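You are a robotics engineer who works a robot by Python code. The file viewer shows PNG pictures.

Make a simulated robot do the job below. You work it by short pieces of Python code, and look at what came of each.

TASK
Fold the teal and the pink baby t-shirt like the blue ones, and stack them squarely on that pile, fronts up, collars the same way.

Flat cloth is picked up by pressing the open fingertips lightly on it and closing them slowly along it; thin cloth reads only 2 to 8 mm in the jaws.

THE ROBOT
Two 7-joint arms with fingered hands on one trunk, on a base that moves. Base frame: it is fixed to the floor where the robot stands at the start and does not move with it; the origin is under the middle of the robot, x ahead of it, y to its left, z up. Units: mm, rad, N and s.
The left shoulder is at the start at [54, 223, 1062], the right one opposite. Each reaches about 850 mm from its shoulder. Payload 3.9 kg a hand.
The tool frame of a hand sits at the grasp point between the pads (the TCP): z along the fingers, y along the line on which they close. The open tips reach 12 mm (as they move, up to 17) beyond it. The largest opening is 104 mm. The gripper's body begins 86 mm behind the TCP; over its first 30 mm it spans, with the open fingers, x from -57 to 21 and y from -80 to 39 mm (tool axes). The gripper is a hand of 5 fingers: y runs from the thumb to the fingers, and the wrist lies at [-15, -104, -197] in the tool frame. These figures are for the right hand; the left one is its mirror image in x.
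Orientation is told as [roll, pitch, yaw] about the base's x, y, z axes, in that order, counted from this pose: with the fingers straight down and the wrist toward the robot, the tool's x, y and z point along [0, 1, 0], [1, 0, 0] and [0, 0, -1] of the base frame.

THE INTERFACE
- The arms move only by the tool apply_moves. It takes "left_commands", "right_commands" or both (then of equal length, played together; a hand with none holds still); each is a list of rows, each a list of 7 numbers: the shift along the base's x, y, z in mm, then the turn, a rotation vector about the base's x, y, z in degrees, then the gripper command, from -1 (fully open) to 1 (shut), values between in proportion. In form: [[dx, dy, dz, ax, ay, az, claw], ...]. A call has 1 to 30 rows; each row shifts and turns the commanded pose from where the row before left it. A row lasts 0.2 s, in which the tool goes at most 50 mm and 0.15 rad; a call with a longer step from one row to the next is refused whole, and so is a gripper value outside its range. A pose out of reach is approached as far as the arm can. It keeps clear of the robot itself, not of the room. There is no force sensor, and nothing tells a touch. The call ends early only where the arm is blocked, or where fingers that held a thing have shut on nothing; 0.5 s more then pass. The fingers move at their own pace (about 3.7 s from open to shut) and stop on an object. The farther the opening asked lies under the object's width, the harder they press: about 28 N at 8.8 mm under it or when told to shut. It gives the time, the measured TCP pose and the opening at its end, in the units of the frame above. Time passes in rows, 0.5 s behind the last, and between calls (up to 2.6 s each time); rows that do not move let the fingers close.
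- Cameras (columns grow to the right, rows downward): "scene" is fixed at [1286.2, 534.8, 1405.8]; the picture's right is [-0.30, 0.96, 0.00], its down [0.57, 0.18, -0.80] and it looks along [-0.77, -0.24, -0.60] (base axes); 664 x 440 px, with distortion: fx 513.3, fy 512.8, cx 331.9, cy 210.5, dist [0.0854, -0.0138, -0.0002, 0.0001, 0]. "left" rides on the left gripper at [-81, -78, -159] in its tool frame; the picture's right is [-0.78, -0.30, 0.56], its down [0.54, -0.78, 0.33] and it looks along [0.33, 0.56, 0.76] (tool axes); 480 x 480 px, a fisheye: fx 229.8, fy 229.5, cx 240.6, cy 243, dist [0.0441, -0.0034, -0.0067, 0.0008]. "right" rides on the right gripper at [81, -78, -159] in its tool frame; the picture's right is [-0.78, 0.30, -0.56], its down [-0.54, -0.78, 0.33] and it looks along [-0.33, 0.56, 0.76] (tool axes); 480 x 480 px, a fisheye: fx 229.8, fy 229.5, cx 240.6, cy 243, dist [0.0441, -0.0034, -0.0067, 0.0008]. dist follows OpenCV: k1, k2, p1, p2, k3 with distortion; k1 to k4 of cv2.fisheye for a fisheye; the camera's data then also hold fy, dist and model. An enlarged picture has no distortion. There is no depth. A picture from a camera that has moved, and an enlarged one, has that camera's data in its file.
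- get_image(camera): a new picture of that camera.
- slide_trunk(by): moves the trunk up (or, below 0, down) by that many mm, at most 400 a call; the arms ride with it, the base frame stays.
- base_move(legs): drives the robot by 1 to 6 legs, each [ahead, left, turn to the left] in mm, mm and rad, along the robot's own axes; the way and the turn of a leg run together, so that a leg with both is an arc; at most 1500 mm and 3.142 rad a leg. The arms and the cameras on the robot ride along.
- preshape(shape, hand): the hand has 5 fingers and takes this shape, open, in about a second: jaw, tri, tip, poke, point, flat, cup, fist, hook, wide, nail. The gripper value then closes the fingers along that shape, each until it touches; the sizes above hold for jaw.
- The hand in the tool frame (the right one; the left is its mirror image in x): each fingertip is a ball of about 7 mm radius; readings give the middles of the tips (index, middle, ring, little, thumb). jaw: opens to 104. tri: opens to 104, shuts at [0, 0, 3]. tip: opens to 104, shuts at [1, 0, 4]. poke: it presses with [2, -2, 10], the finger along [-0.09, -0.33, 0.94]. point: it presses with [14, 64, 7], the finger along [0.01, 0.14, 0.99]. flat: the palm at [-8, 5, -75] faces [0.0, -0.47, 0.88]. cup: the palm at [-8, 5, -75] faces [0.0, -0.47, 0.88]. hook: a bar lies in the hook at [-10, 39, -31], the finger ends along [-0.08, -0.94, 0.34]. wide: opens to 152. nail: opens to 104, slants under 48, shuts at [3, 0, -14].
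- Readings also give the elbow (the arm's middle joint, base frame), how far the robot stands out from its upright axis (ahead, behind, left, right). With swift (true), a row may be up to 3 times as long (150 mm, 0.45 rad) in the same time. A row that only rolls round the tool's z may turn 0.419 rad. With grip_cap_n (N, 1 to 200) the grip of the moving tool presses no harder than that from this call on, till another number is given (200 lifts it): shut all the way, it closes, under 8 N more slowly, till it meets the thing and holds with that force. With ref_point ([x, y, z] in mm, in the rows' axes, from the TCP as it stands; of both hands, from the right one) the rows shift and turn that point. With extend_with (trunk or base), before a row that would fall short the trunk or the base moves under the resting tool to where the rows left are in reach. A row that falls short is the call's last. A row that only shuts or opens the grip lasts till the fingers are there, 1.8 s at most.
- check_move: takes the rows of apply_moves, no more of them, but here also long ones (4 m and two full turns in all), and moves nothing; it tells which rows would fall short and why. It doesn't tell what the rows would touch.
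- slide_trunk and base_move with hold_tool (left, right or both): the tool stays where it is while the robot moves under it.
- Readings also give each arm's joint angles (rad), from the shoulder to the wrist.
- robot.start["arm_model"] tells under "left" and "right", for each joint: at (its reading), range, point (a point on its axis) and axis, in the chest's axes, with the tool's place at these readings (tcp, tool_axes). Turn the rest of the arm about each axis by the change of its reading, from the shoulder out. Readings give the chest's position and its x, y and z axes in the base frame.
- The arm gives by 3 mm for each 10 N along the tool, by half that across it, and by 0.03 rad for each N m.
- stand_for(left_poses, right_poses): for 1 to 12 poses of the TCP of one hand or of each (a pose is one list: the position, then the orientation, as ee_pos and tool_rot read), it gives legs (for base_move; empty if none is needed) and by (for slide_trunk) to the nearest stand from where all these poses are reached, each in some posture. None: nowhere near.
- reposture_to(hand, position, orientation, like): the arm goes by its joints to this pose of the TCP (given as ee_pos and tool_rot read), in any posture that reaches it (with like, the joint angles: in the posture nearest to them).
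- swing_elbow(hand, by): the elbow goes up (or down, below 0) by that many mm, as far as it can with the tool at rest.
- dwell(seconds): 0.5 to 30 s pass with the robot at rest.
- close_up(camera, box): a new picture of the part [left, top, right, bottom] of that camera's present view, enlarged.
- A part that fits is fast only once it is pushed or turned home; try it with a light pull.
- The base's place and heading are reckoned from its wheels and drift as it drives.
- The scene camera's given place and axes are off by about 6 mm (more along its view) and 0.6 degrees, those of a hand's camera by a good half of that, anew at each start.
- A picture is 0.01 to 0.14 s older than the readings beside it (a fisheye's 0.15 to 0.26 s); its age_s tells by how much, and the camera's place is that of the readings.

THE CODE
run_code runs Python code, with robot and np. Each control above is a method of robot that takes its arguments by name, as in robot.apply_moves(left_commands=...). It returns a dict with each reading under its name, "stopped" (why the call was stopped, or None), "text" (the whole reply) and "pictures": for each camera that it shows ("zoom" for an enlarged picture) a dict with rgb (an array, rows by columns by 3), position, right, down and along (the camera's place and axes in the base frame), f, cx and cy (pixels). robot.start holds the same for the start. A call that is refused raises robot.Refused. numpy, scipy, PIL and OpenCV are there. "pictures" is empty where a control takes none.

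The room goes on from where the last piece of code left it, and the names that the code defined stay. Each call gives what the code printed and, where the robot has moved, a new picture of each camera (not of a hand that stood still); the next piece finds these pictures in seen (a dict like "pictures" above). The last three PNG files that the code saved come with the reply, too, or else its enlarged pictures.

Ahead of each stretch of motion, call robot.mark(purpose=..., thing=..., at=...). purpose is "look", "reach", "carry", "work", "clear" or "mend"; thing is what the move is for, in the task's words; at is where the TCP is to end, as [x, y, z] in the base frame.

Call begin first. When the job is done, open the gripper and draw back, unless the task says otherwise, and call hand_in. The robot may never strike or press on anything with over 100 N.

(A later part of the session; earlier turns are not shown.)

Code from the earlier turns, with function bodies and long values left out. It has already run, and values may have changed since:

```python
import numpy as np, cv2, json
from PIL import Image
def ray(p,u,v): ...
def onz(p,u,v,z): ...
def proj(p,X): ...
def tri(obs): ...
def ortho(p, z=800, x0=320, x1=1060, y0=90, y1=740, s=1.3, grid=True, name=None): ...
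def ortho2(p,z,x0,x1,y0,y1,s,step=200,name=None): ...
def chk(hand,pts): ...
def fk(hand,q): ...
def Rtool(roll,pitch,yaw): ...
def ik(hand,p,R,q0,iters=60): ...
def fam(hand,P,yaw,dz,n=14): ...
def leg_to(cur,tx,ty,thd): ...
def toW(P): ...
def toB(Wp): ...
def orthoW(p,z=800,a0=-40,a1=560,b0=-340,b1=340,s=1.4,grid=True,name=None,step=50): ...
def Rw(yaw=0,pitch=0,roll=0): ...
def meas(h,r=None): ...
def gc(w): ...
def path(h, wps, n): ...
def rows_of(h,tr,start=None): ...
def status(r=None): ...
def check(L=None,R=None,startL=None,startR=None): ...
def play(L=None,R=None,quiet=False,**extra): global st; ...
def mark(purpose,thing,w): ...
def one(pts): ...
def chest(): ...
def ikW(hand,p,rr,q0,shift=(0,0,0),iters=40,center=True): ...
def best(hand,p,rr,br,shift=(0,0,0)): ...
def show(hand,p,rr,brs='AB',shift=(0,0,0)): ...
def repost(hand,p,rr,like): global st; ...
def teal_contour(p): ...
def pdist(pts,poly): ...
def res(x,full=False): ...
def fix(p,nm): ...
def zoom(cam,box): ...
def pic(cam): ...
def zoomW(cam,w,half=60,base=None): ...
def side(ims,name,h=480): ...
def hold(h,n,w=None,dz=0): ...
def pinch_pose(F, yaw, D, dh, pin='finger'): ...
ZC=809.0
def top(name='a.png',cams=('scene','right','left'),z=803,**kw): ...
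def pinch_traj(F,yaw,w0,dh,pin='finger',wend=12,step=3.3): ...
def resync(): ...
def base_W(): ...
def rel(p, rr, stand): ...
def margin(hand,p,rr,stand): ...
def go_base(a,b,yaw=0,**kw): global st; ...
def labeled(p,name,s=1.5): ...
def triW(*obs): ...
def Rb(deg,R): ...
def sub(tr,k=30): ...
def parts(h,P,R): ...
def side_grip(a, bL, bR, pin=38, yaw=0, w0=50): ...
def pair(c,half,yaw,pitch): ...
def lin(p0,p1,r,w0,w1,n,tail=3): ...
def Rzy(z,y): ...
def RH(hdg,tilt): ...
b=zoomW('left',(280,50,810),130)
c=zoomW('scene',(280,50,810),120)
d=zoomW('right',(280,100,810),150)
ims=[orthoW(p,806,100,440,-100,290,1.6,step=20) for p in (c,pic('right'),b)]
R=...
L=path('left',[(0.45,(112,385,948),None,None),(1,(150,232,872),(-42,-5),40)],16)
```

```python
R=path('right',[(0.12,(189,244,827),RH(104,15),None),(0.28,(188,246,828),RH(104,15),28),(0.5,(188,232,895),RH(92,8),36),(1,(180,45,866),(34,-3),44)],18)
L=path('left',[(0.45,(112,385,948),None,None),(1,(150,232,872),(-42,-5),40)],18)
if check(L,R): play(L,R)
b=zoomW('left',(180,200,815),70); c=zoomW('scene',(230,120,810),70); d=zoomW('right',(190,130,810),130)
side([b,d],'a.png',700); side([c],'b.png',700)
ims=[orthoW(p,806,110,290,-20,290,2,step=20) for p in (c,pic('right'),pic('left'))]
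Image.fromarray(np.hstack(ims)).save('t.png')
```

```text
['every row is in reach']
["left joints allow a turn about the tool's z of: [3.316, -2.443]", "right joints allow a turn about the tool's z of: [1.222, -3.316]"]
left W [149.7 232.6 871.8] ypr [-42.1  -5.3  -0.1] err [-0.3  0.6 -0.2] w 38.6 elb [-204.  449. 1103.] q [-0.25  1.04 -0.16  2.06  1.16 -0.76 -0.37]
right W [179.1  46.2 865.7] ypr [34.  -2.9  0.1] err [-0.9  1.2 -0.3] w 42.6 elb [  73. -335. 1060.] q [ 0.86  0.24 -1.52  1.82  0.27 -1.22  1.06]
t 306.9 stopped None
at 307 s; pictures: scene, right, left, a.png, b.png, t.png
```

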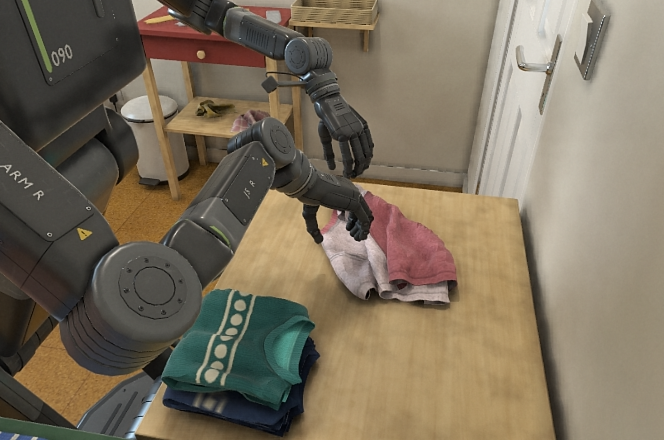

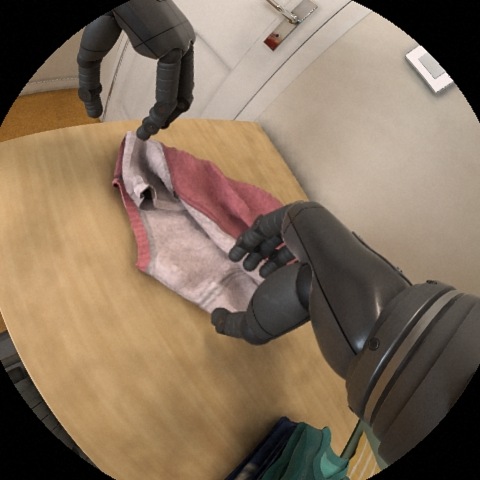

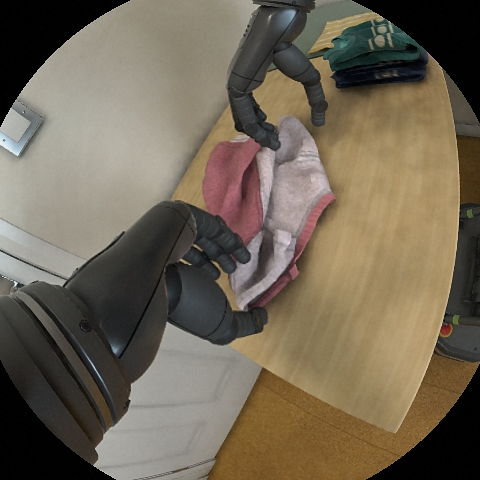

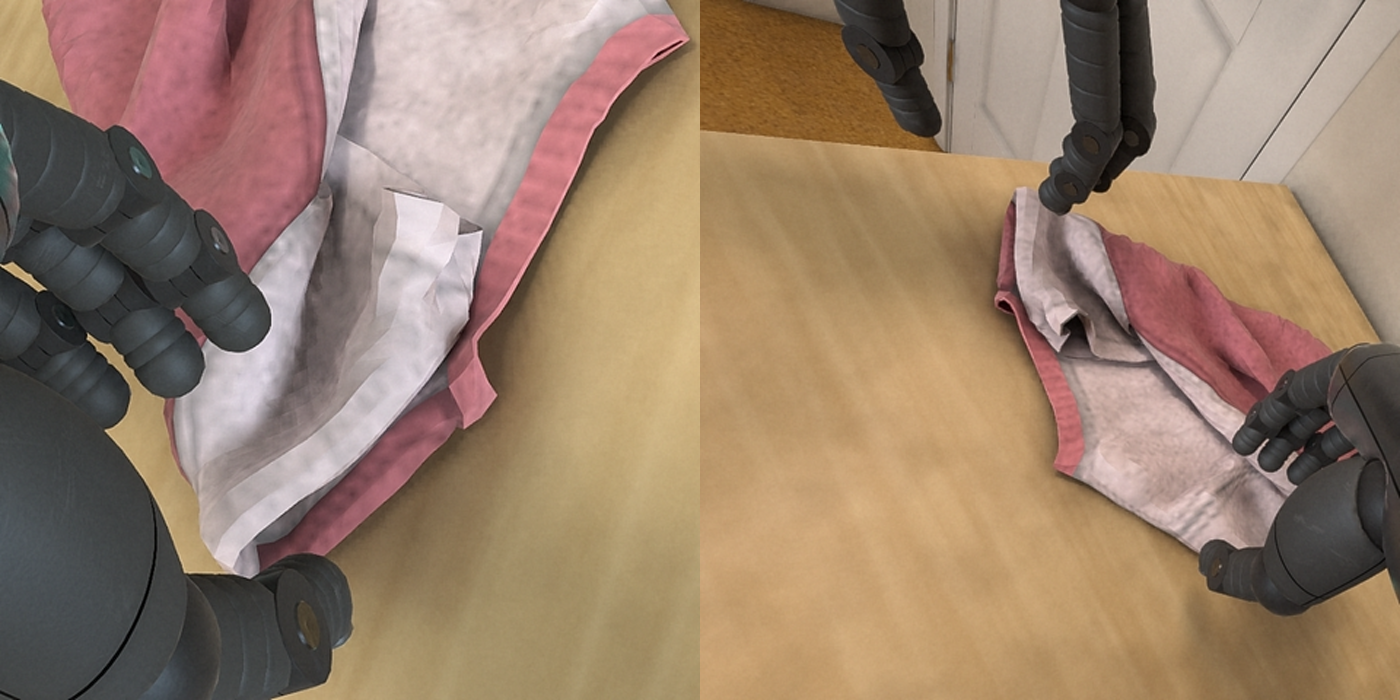

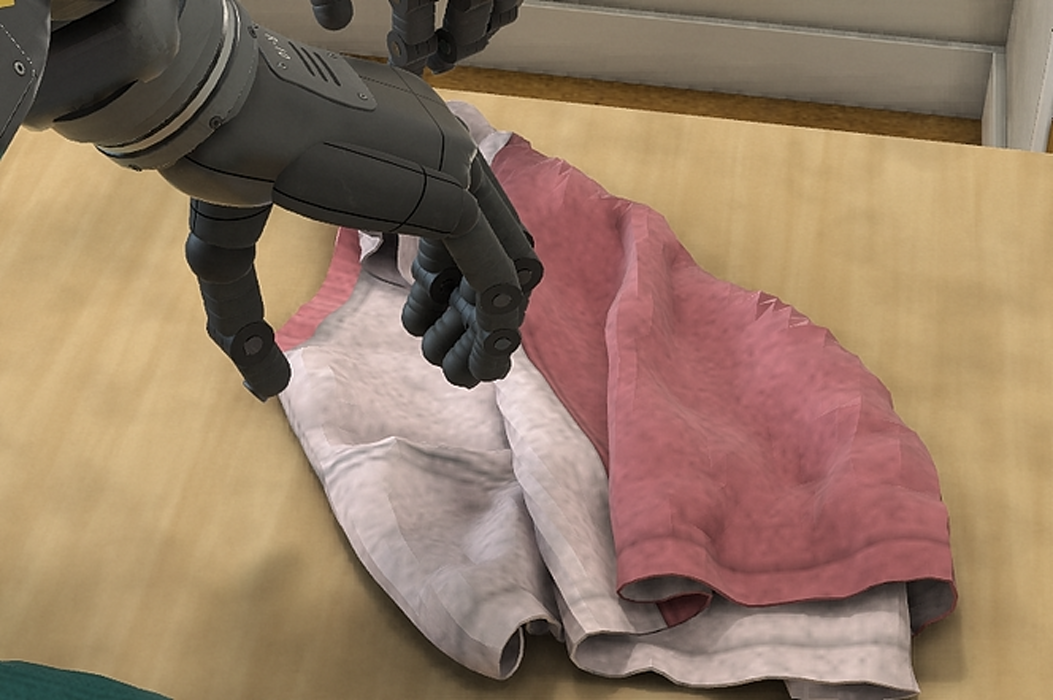

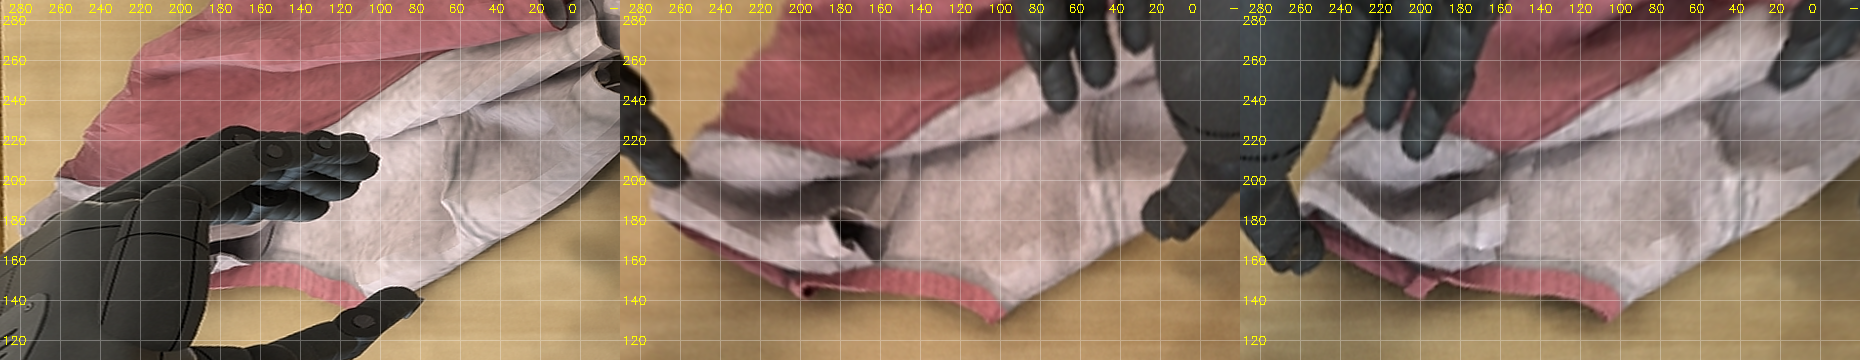

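```python
pl=zoomW('left',(170,210,818),55); pr=zoomW('right',(170,210,818),50)
side([pl,pr],'a.png',960)
```

```text
at 307 s; pictures: a.png
```

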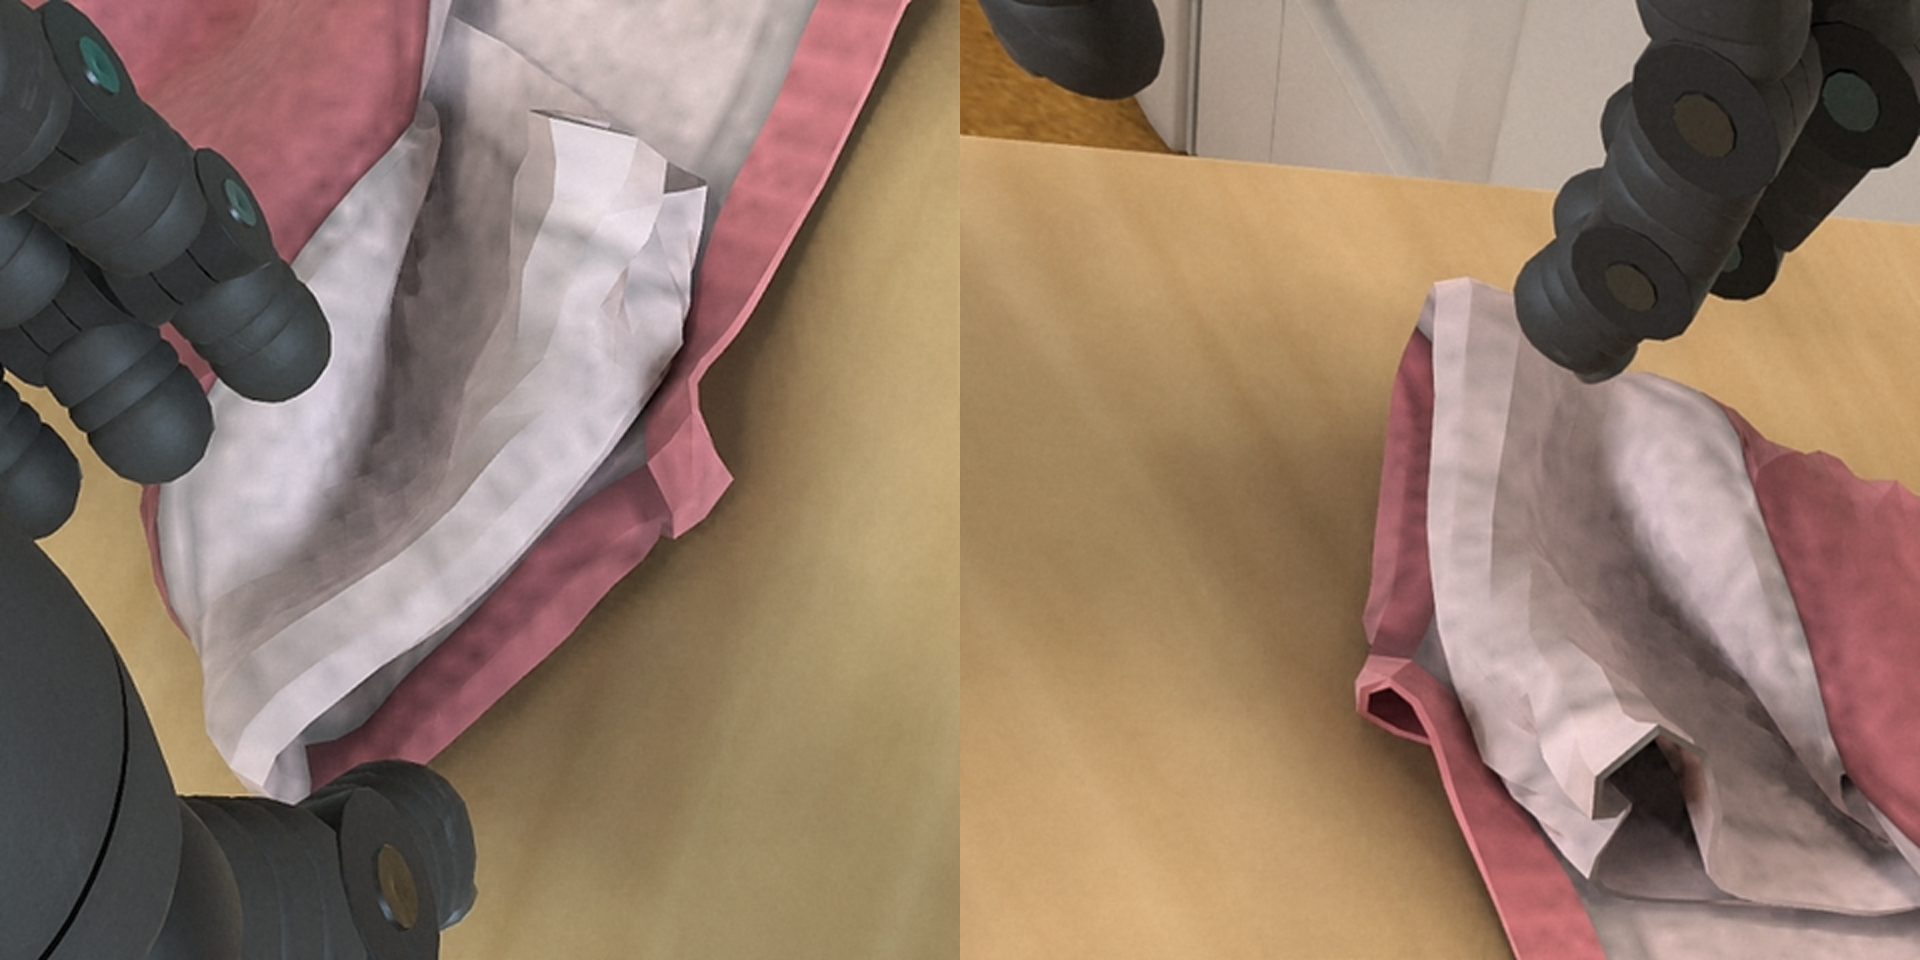

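```python
k=0.5
for n,(u1,v1),(u2,v2) in [('cuffcorner',(706,187),(1590,877)),('cufftop',(533,111),(1657,726)),('cuff2',(664,160),(1592,816)),('collarcorner',(732,480),(1362,682)),('collar/shoulder back',(647,461),(1412,658)),('apex',(262,787),(1440,285)),('seam edge',(306,748),(1420,330)),('armpit',(423,102),(1842,775))]:
    print(n,triW((pl,u1*k,v1*k),(pr,(u2-960)*k,v2*k)))
print(toW(pl['position']),toW(pr['position']))
```

```text
cuffcorner (array([158.8, 162.3, 806.5]), [0.2, 0.2])
cufftop (array([164.8, 168. , 838.5]), [1.2, 1.2])
cuff2 (array([157. , 164.8, 821.1]), [0.0, 0.0])
collarcorner (array([141.2, 199.5, 805.9]), [1.5, 1.5])
collar/shoulder back (array([149.6, 201. , 809.3]), [0.0, 0.0])
apex (array([177.3, 258.6, 820.4]), [0.2, 0.2])
seam edge (array([172.4, 251.6, 819.6]), [1.1, 1.1])
armpit (array([198. , 163.3, 821.6]), [0.1, 0.1])
[  28.54991246  236.03890363 1020.865427  ] [  61.49839613   63.38675536 1021.26920817]
at 307 s; pictures: none, as the robot has not moved
```

```python
mark('reach','pink baby t-shirt',(166,180,824))
PS=np.array([166,181,824.5])
L=path('left',[(0.55,(164,186,858),(-22,-2),28),(1,PS,(-22,0),27)],7)+lin(PS,PS+[0,0,-1],(-22,0),27,10,5)
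R=path('right',[(1,(178,18,850),(42,-2),44)],7); R+=[R[-1]]*(len(L)-7)
if check(L,R): play(L,R,grip_cap_n=16)
pl=zoomW('left',(166,185,822),55); pr=zoomW('right',(166,185,822),50)
side([pl,pr],'a.png',700)
```

```text
['every row is in reach']
["left joints allow a turn about the tool's z of: [3.665, -1.571]", "right joints allow a turn about the tool's z of: [1.396, -3.491]"]
left W [165.6 181.1 824.1] ypr [-22.1  -0.3  -0.3] err [-0.4  0.1  0.6] w 8.2 elb [-197.  370. 1013.] q [-0.14  0.68 -0.29  2.06  0.52 -1.01  0.14]
right W [177.5  19.1 849.8] ypr [42.3 -1.9 -0.1] err [-0.5  1.1 -0.2] w 42.6 elb [  71. -367. 1070.] q [ 0.88  0.35 -1.56  1.83  0.36 -1.07  0.92]
t 310.9 stopped None
at 311 s; pictures: scene, right, left, a.png
```

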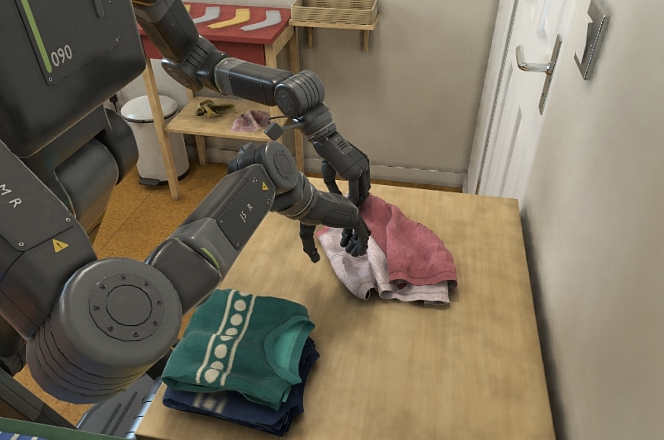

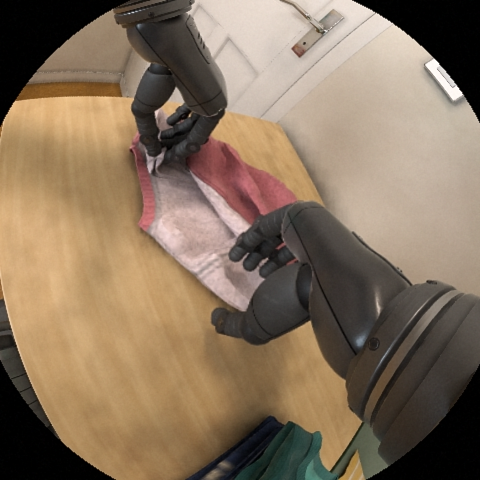

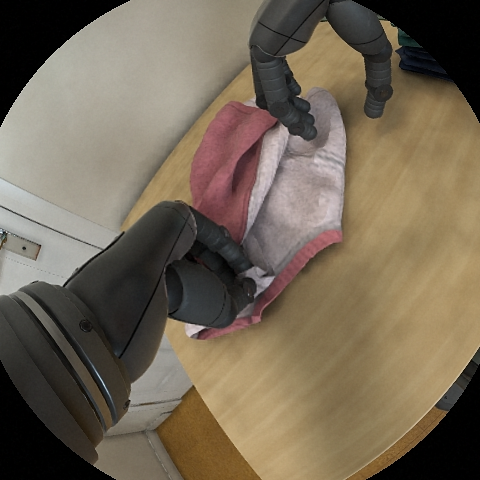

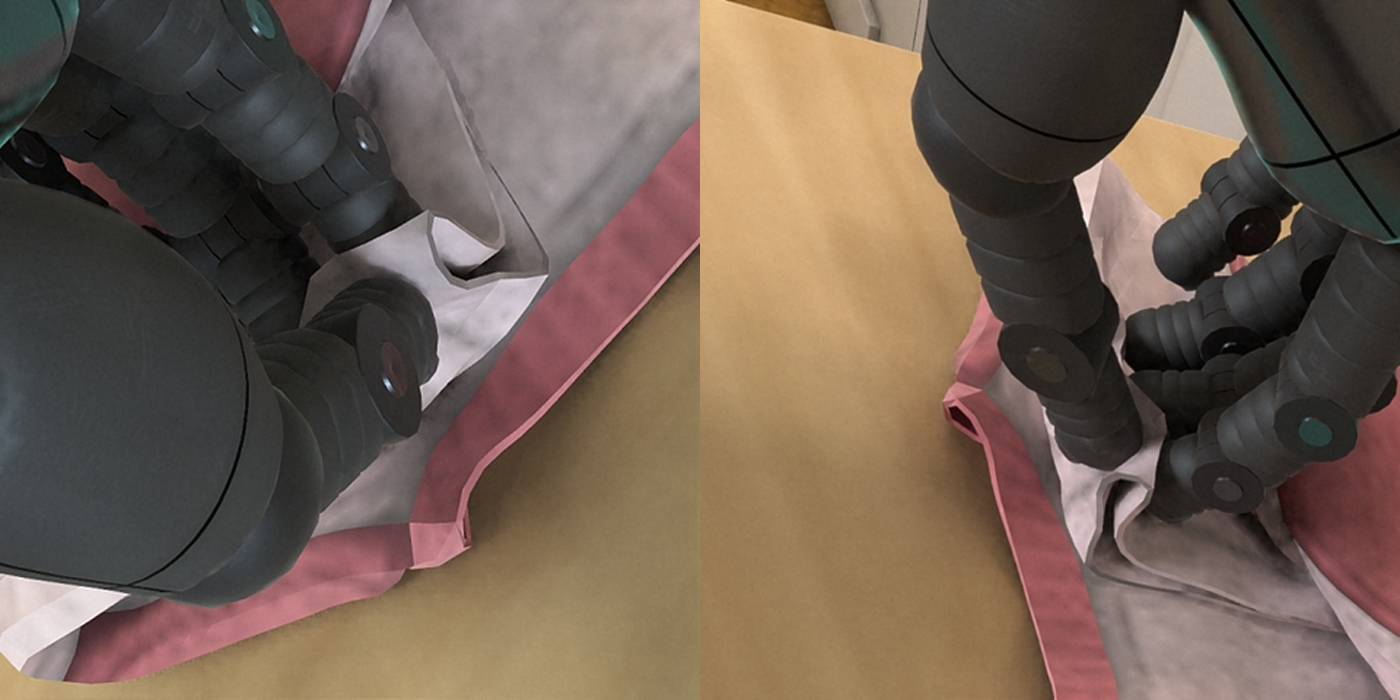

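```python
F=np.array([209,55,ZC-1.8]); yw=40
P0,Rr=pinch_pose(F,yw,44+14,0)
mark('work','pink baby t-shirt',(215,262,830))
R=path('right',[(0.5,P0+[0,0,20],Rr,44),(1,P0,Rr,44)],4)+pinch_traj(F,yw,44,0)
L=path('left',[(0.4,(170,195,862),(-28,-3),None),(1,(186,246,890),(-50,-8),None)],9); L+=[L[-1]]*(len(R)-9)
if check(L,R): ok=play(L,R,grip_cap_n=17)
pr=zoomW('right',P0,60); pl=zoomW('left',(186,230,850),90)
side([pl,pr],'a.png',700)
```

```text
['every row is in reach']
["left joints allow a turn about the tool's z of: [2.967, -2.618]", "right joints allow a turn about the tool's z of: [1.396, -0.698]"]
left W [185.6 246.3 890.3] ypr [-49.9  -7.9  -0.2] err [-0.4  0.3  0.3] w 1.3 elb [-171.  453. 1109.] q [-0.06  1.07 -0.23  1.9   1.46 -0.82 -0.68]
right W [200.9  49.4 812.2] ypr [40.2 -1.5 -0.3] err [-0.4  0.9  1.3] w 11.0 elb [  71. -327. 1057.] q [ 0.84  0.22 -1.57  1.6   0.32 -0.99  0.93]
t 314.4 stopped None
at 314 s; pictures: scene, right, left, a.png
```

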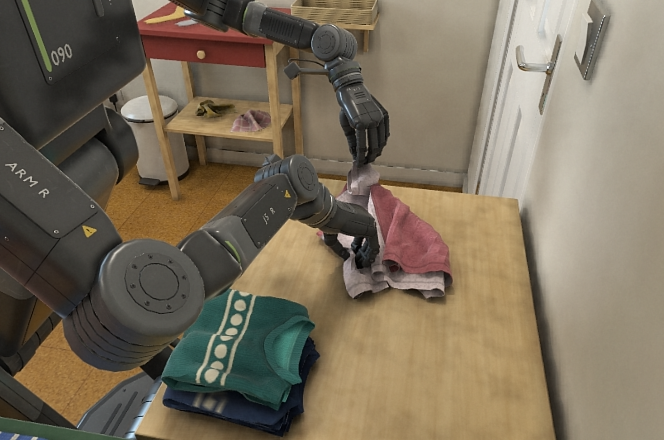

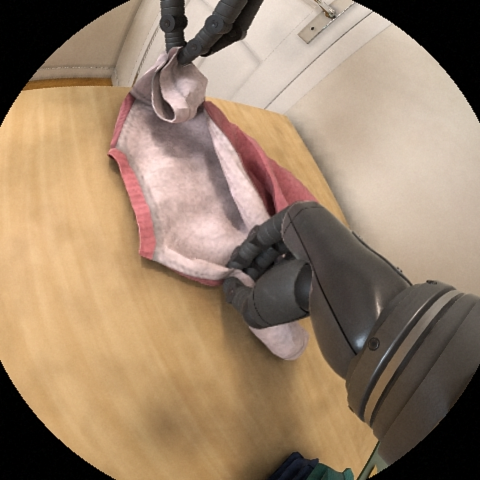

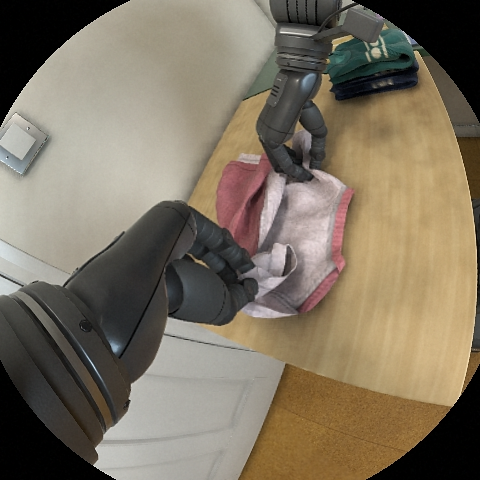

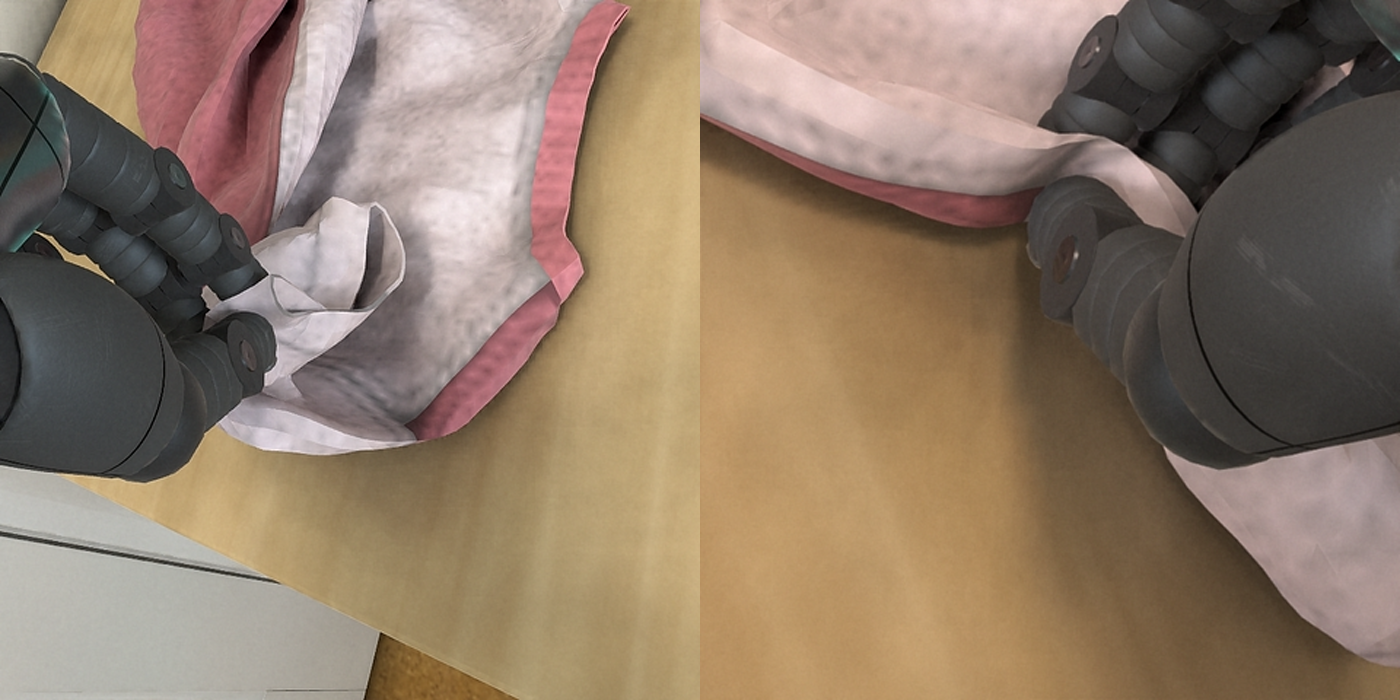

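```python
R=path('right',[(0.25,(200,35,830),(36,-5),None),(1,(203,-52,832),(22,-10),None)],8)
L=path('left',[(0.5,(208,252,876),(-60,-10),None),(1,(232,240,830),(-70,-12),None)],8)
if check(L,R): ok=play(L,R,quiet=True)
if ok:
    mark('reach','pink baby t-shirt',(180,190,872))
    L=path('left',[(0.35,(233,244,832),(-70,-12),26),(0.65,(220,245,880),(-58,-8),36),(1,(178,195,874),(-35,-3),44)],9)
    if check(L): play(L)
pr=zoomW('right',(200,170,810),90); pl=zoomW('left',(200,170,810),100)
side([pl,pr],'a.png',700)
ims=[orthoW(p,806,110,330,-60,300,1.7,step=20) for p in (zoomW('scene',(230,120,810),80),pr,pl)]
Image.fromarray(np.hstack(ims)).save('t.png')
```

```text
['every row is in reach']
["left joints allow a turn about the tool's z of: [2.094, -3.316]", "right joints allow a turn about the tool's z of: [1.571, -1.396]"]
['every row is in reach']
["left joints allow a turn about the tool's z of: [3.491, -2.269]"]
left W [177.2 195.5 875.1] ypr [-34.8  -3.4  -0.2] err [-0.8  0.5  1.1] w 43.9 elb [-171.  428. 1070.] q [-0.04  0.93 -0.33  2.08  0.87 -0.9  -0.04]
right W [202.1 -50.6 831.9] ypr [ 22.1 -10.1  -0.2] err [-0.9  1.4 -0.1] w 4.6 elb [  21. -412. 1042.] q [ 0.69  0.49 -1.48  1.9  -0.04 -1.14  1.23]
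t 319.1 stopped None
at 319 s; pictures: scene, right, left, a.png, t.png
```

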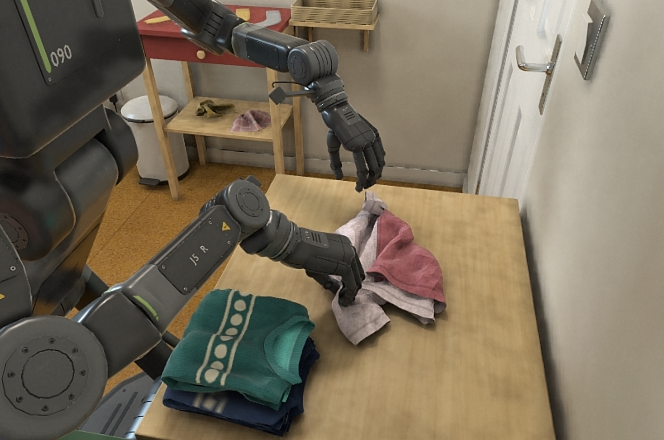

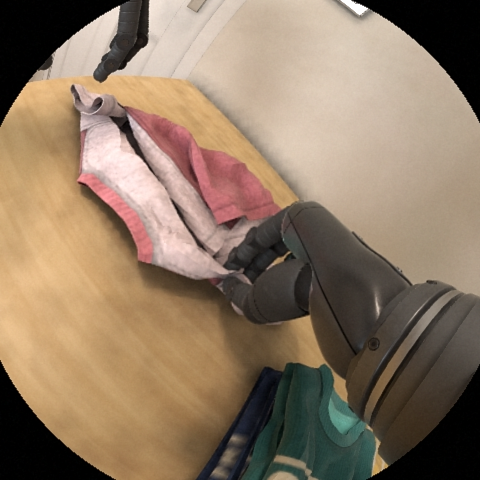

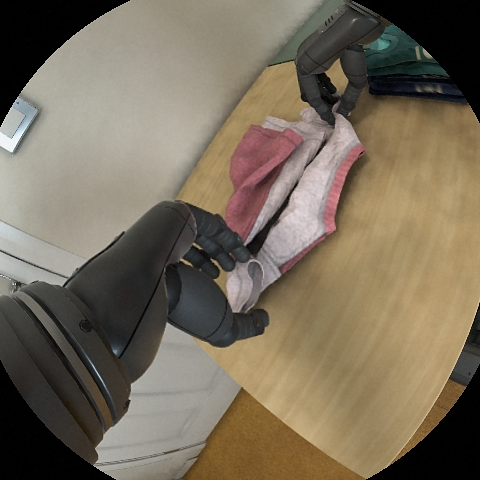

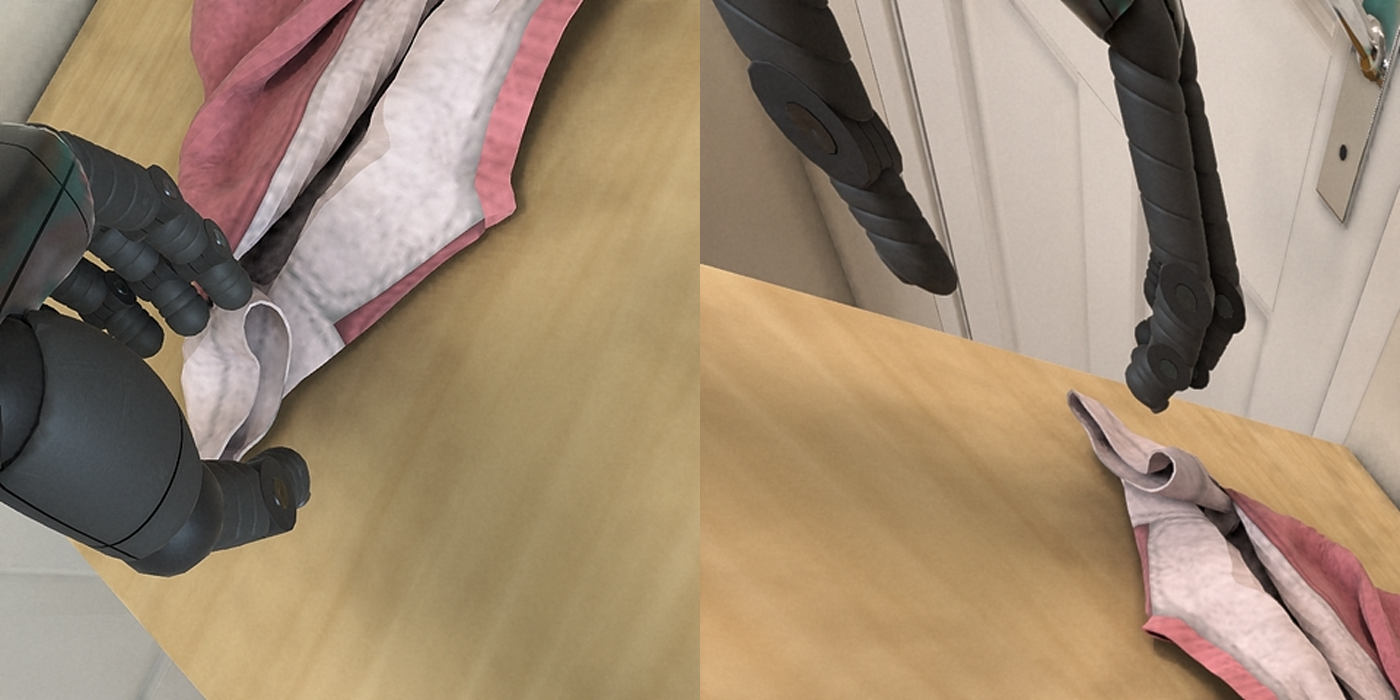

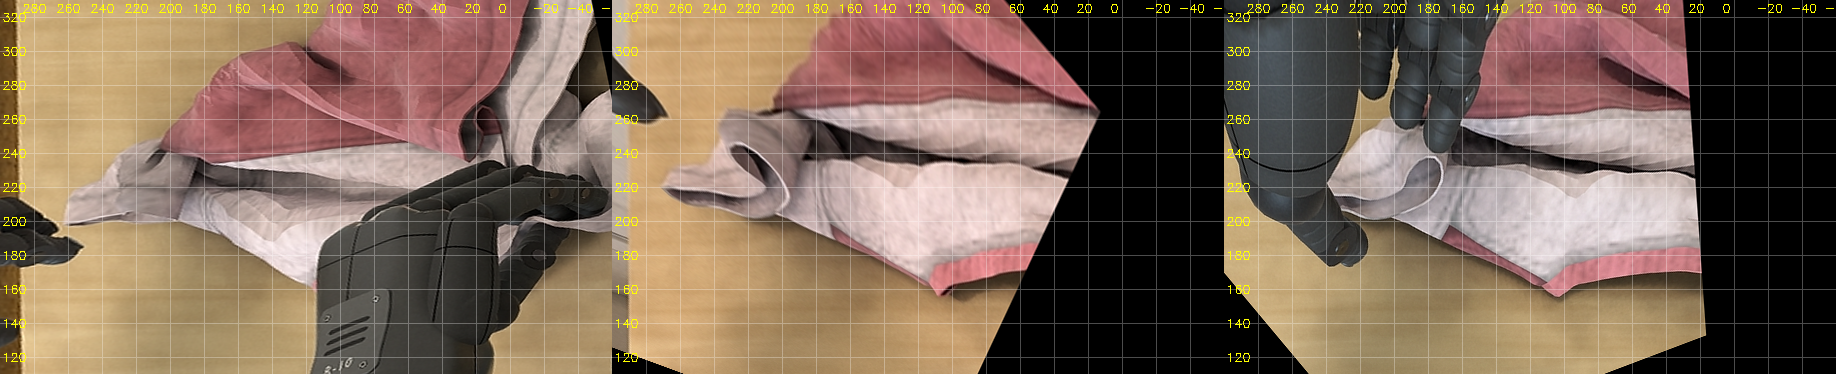

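```python
F=np.array([214,142,ZC-1.8]); yw=-28
P0,Rr=pinch_pose(F,yw,42+14,0)
mark('reach','pink baby t-shirt',P0)
L=path('left',[(0.55,P0+[-3,0,28],Rr,42),(1,P0,Rr,42)],6)+pinch_traj(F,yw,42,0)
if check(L): ok=play(L,grip_cap_n=17)
pl=zoomW('left',P0,70); pr=zoomW('right',P0,50)
side([pl,pr],'a.png',700)
print(base_W())
```

```text
['every row is in reach']
["left joints allow a turn about the tool's z of: [3.491, -1.745]"]
left W [203.5 147.5 813.1] ypr [-28.   -1.5  -0.2] err [-1.5  0.8  2.2] w 12.0 elb [-149.  363. 1009.] q [ 0.05  0.66 -0.46  1.92  0.56 -0.95  0.09]
right W [202.1 -50.9 832. ] ypr [ 22.1 -10.1  -0.2] err [-0.9  1.1 -0. ] w 4.6 elb [  21. -412. 1042.] q [ 0.69  0.49 -1.48  1.9  -0.04 -1.14  1.23]
t 323.1 stopped None
(np.float64(-183.51098470004098), np.float64(-51.206637353125814), np.float64(0.9079800385698836))
at 323 s; pictures: scene, left, a.png
```

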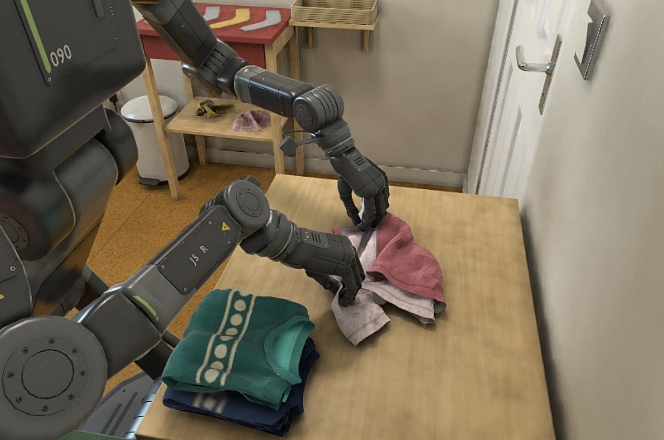

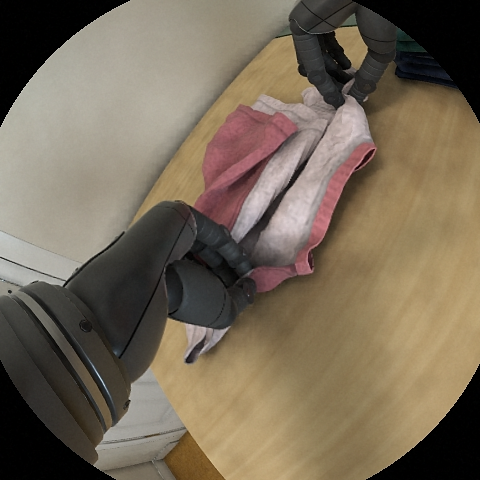

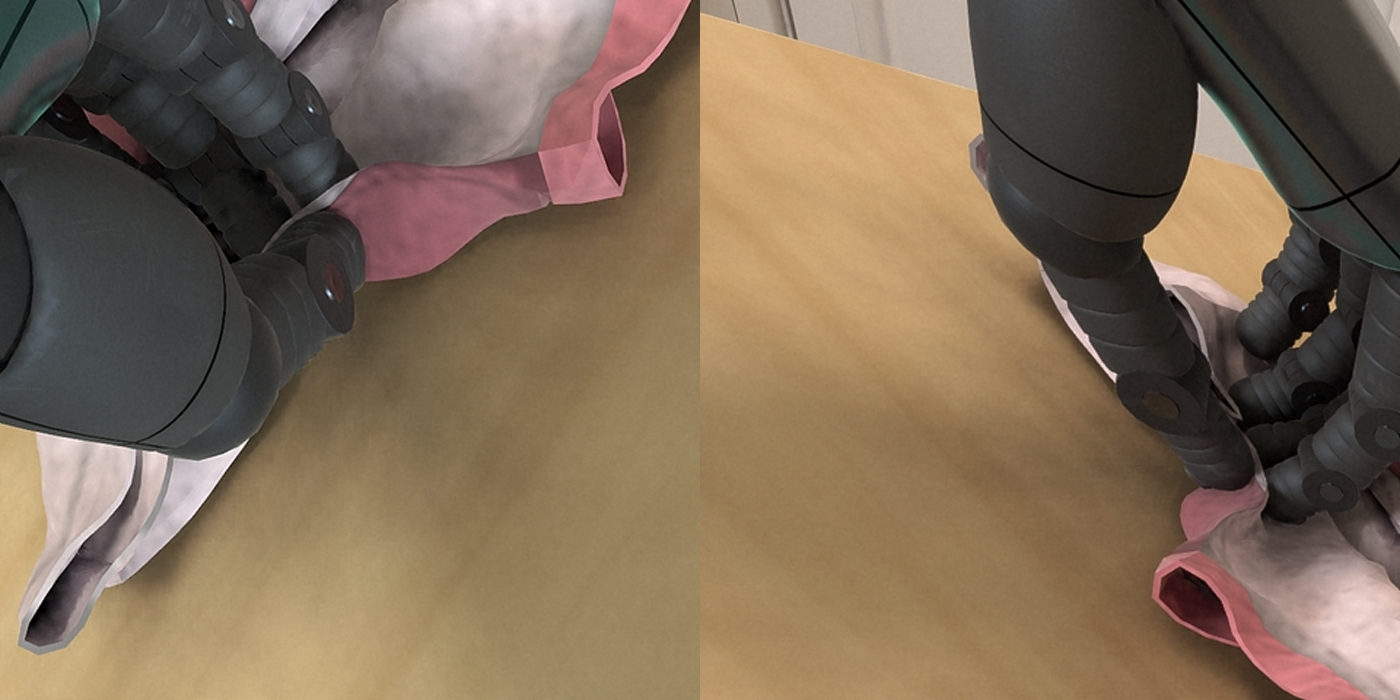

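```python
mark('carry','pink baby t-shirt',(400,80,1185))
L=path('left',[(0.25,(222,152,900),(-22,-10),None),(0.65,(310,170,1070),(-15,-20),None),(1,(400,182,1185),(-12,-25),None)],16)
R=path('right',[(0.25,(222,-46,900),(20,-12),None),(0.65,(310,-32,1070),(15,-20),None),(1,(400,-22,1185),(12,-25),None)],16)
if check(L,R): ok=play(L,R)
pl=zoomW('left',(400,80,1020),140); pr=zoomW('right',(400,80,1020),140); c=zoomW('scene',(400,80,1000),150)
side([pl,pr],'a.png',700); side([c],'b.png',700)
```

```text
['every row is in reach']
["left joints allow a turn about the tool's z of: [3.142, -1.222]", "right joints allow a turn about the tool's z of: [1.047, -2.443]"]
left W [ 400.   182.9 1184.7] ypr [-11.9 -25.1  -0.3] err [-0.   0.9 -0.3] w 6.3 elb [  45.  342. 1103.] q [ 0.86  0.57 -0.31  1.85  0.64 -1.37  0.28]
right W [ 399.   -20.7 1184.2] ypr [ 12.1 -25.   -0.3] err [-1.   1.3 -0.8] w 4.6 elb [ 142. -337. 1196.] q [ 1.31  0.25 -1.08  1.69  0.4  -1.43  0.97]
t 327.8 stopped None
at 330 s; pictures: scene, right, left, a.png, b.png
```

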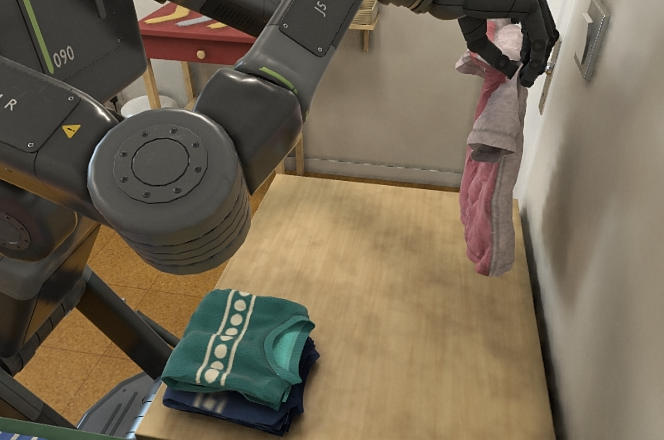

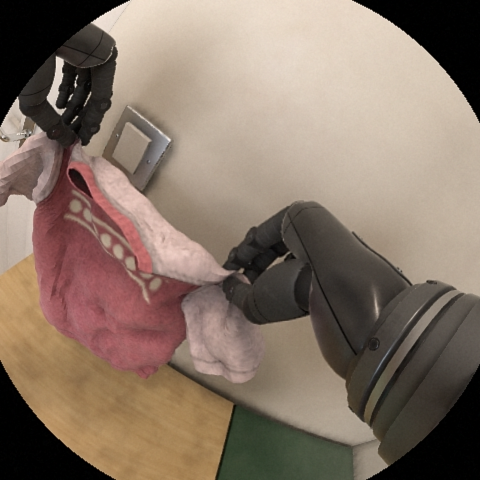

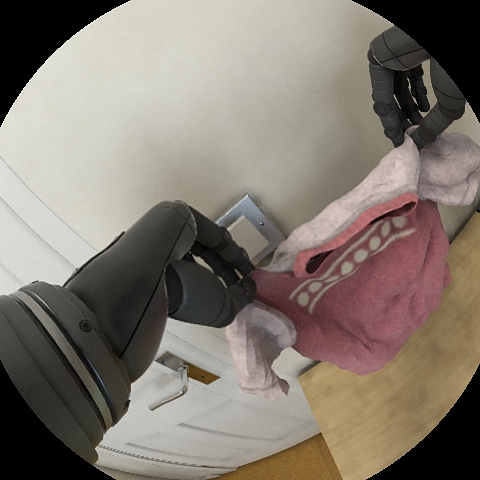

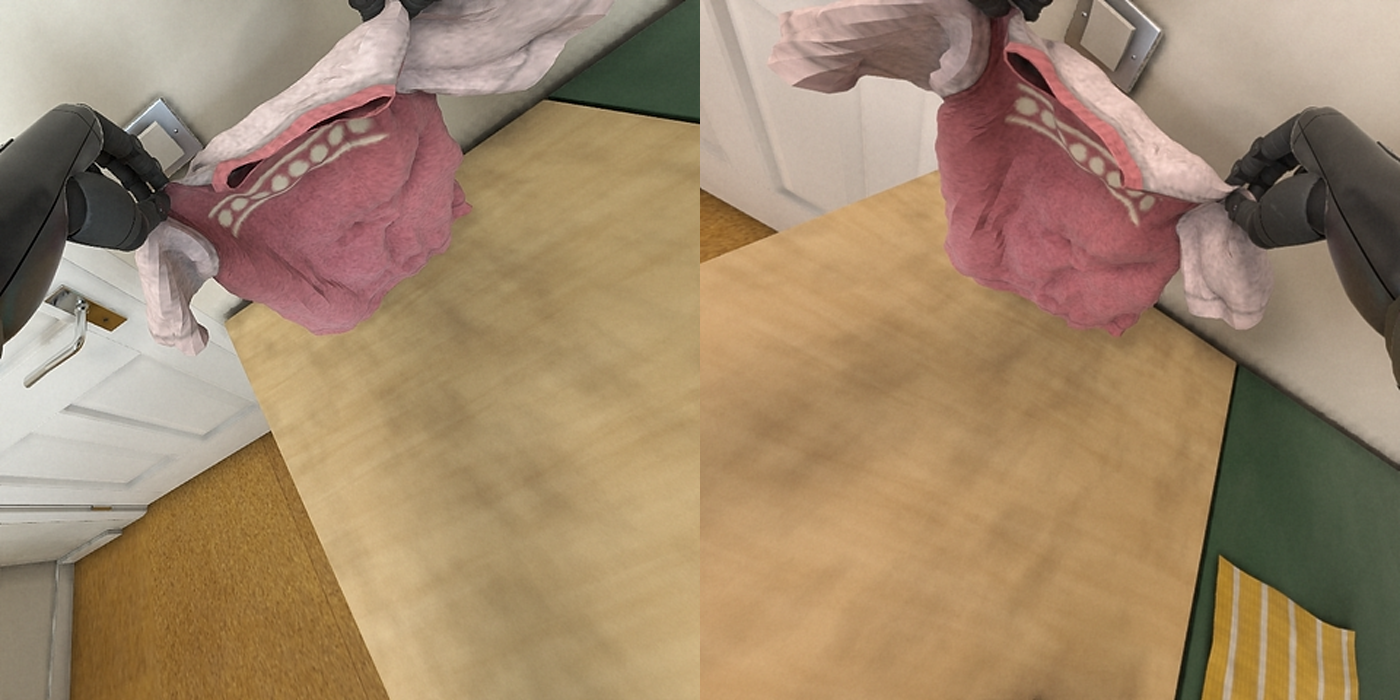

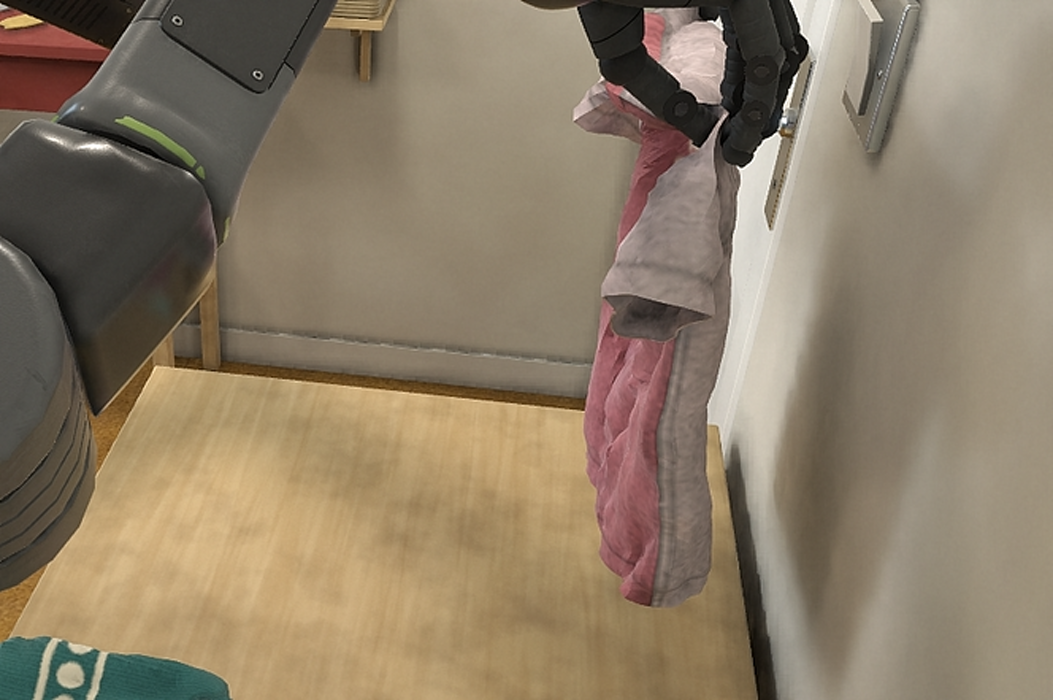

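```python
k=480/700; ks=c['rgb'].shape[0]/700
print('hemR',triW((pl,470*k,210*k),(pr,420*k,334*k)), triW((pl,470*k,210*k),(c,640*ks,604*ks)))
print('collarR',triW((pl,393*k,92*k),(pr,430*k,190*k)))
print('collarL',triW((pl,215*k,188*k),(pr,307*k,45*k)))
print('sleeveL',triW((pl,200*k,350*k),(pr,80*k,50*k)))
```

```text
hemR (array([408.2, -56.2, 879.3]), [0.2, 0.2]) (array([403.3, -46.6, 900.3]), [3.1, 3.1])
collarR (array([ 353. ,   42. , 1174.6]), [1.2, 1.2])
collarL (array([ 369.7,  144. , 1185. ]), [0.5, 0.5])
sleeveL (array([ 334.7,  219.7, 1118.2]), [2.3, 2.3])
at 330 s; pictures: none, as the robot has not moved
```

```python
mark('carry','pink baby t-shirt',(86,88,834))
W_=[(0.2,(398,88,1098),-25,15),(0.55,(235,100,950),-32,22),(0.84,(80,106,880),-36,24),(1,(86,88,834),-34,22)]
L=path('left',[(t,np.array(p)+[0,103,0],(-y,pt),None) for t,p,pt,y in W_],22)
R=path('right',[(t,np.array(p)-[0,103,0],(y*0.8,pt),None) for t,p,pt,y in W_],22)
print(parts('left',*L[-1][:2]),parts('right',*R[-1][:2]))
if check(L,R): ok=play(L,R)
pl=zoomW('left',(130,130,810),150); pr=zoomW('right',(130,60,810),150); c=zoomW('scene',(220,90,810),110)
side([pl,pr],'a.png',700); side([c],'b.png',700)
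```

```text
{'cam': array([-87., 173., 922.]), 'wrist': array([-90., 278., 939.]), 'thumbbase': array([-31., 228., 872.]), 'side': array([ 61., 263., 909.])} {'cam': array([-85.,  16., 922.]), 'wrist': array([-97., -89., 939.]), 'thumbbase': array([-34., -42., 872.]), 'side': array([ 55., -85., 909.])}
['every row is in reach']
["left joints allow a turn about the tool's z of: [4.363, -0.698]", "right joints allow a turn about the tool's z of: [1.047, -2.443]"]
left W [ 85.5 191.8 834. ] ypr [-22.2 -34.2  -0. ] err [-0.5  0.8  0. ] w 6.3 elb [-341.  378. 1078.] q [-0.78  0.71 -0.1   2.06  0.59  0.09 -0.14]
right W [ 85.3 -13.7 834. ] ypr [ 17.9 -34.1  -0.3] err [-0.7  1.3  0. ] w 4.6 elb [ -49. -385.  985.] q [ 0.41  0.39 -1.77  1.94 -0.92 -1.42  1.61]
t 335.1 stopped None
at 335 s; pictures: scene, right, left, a.png, b.png
```

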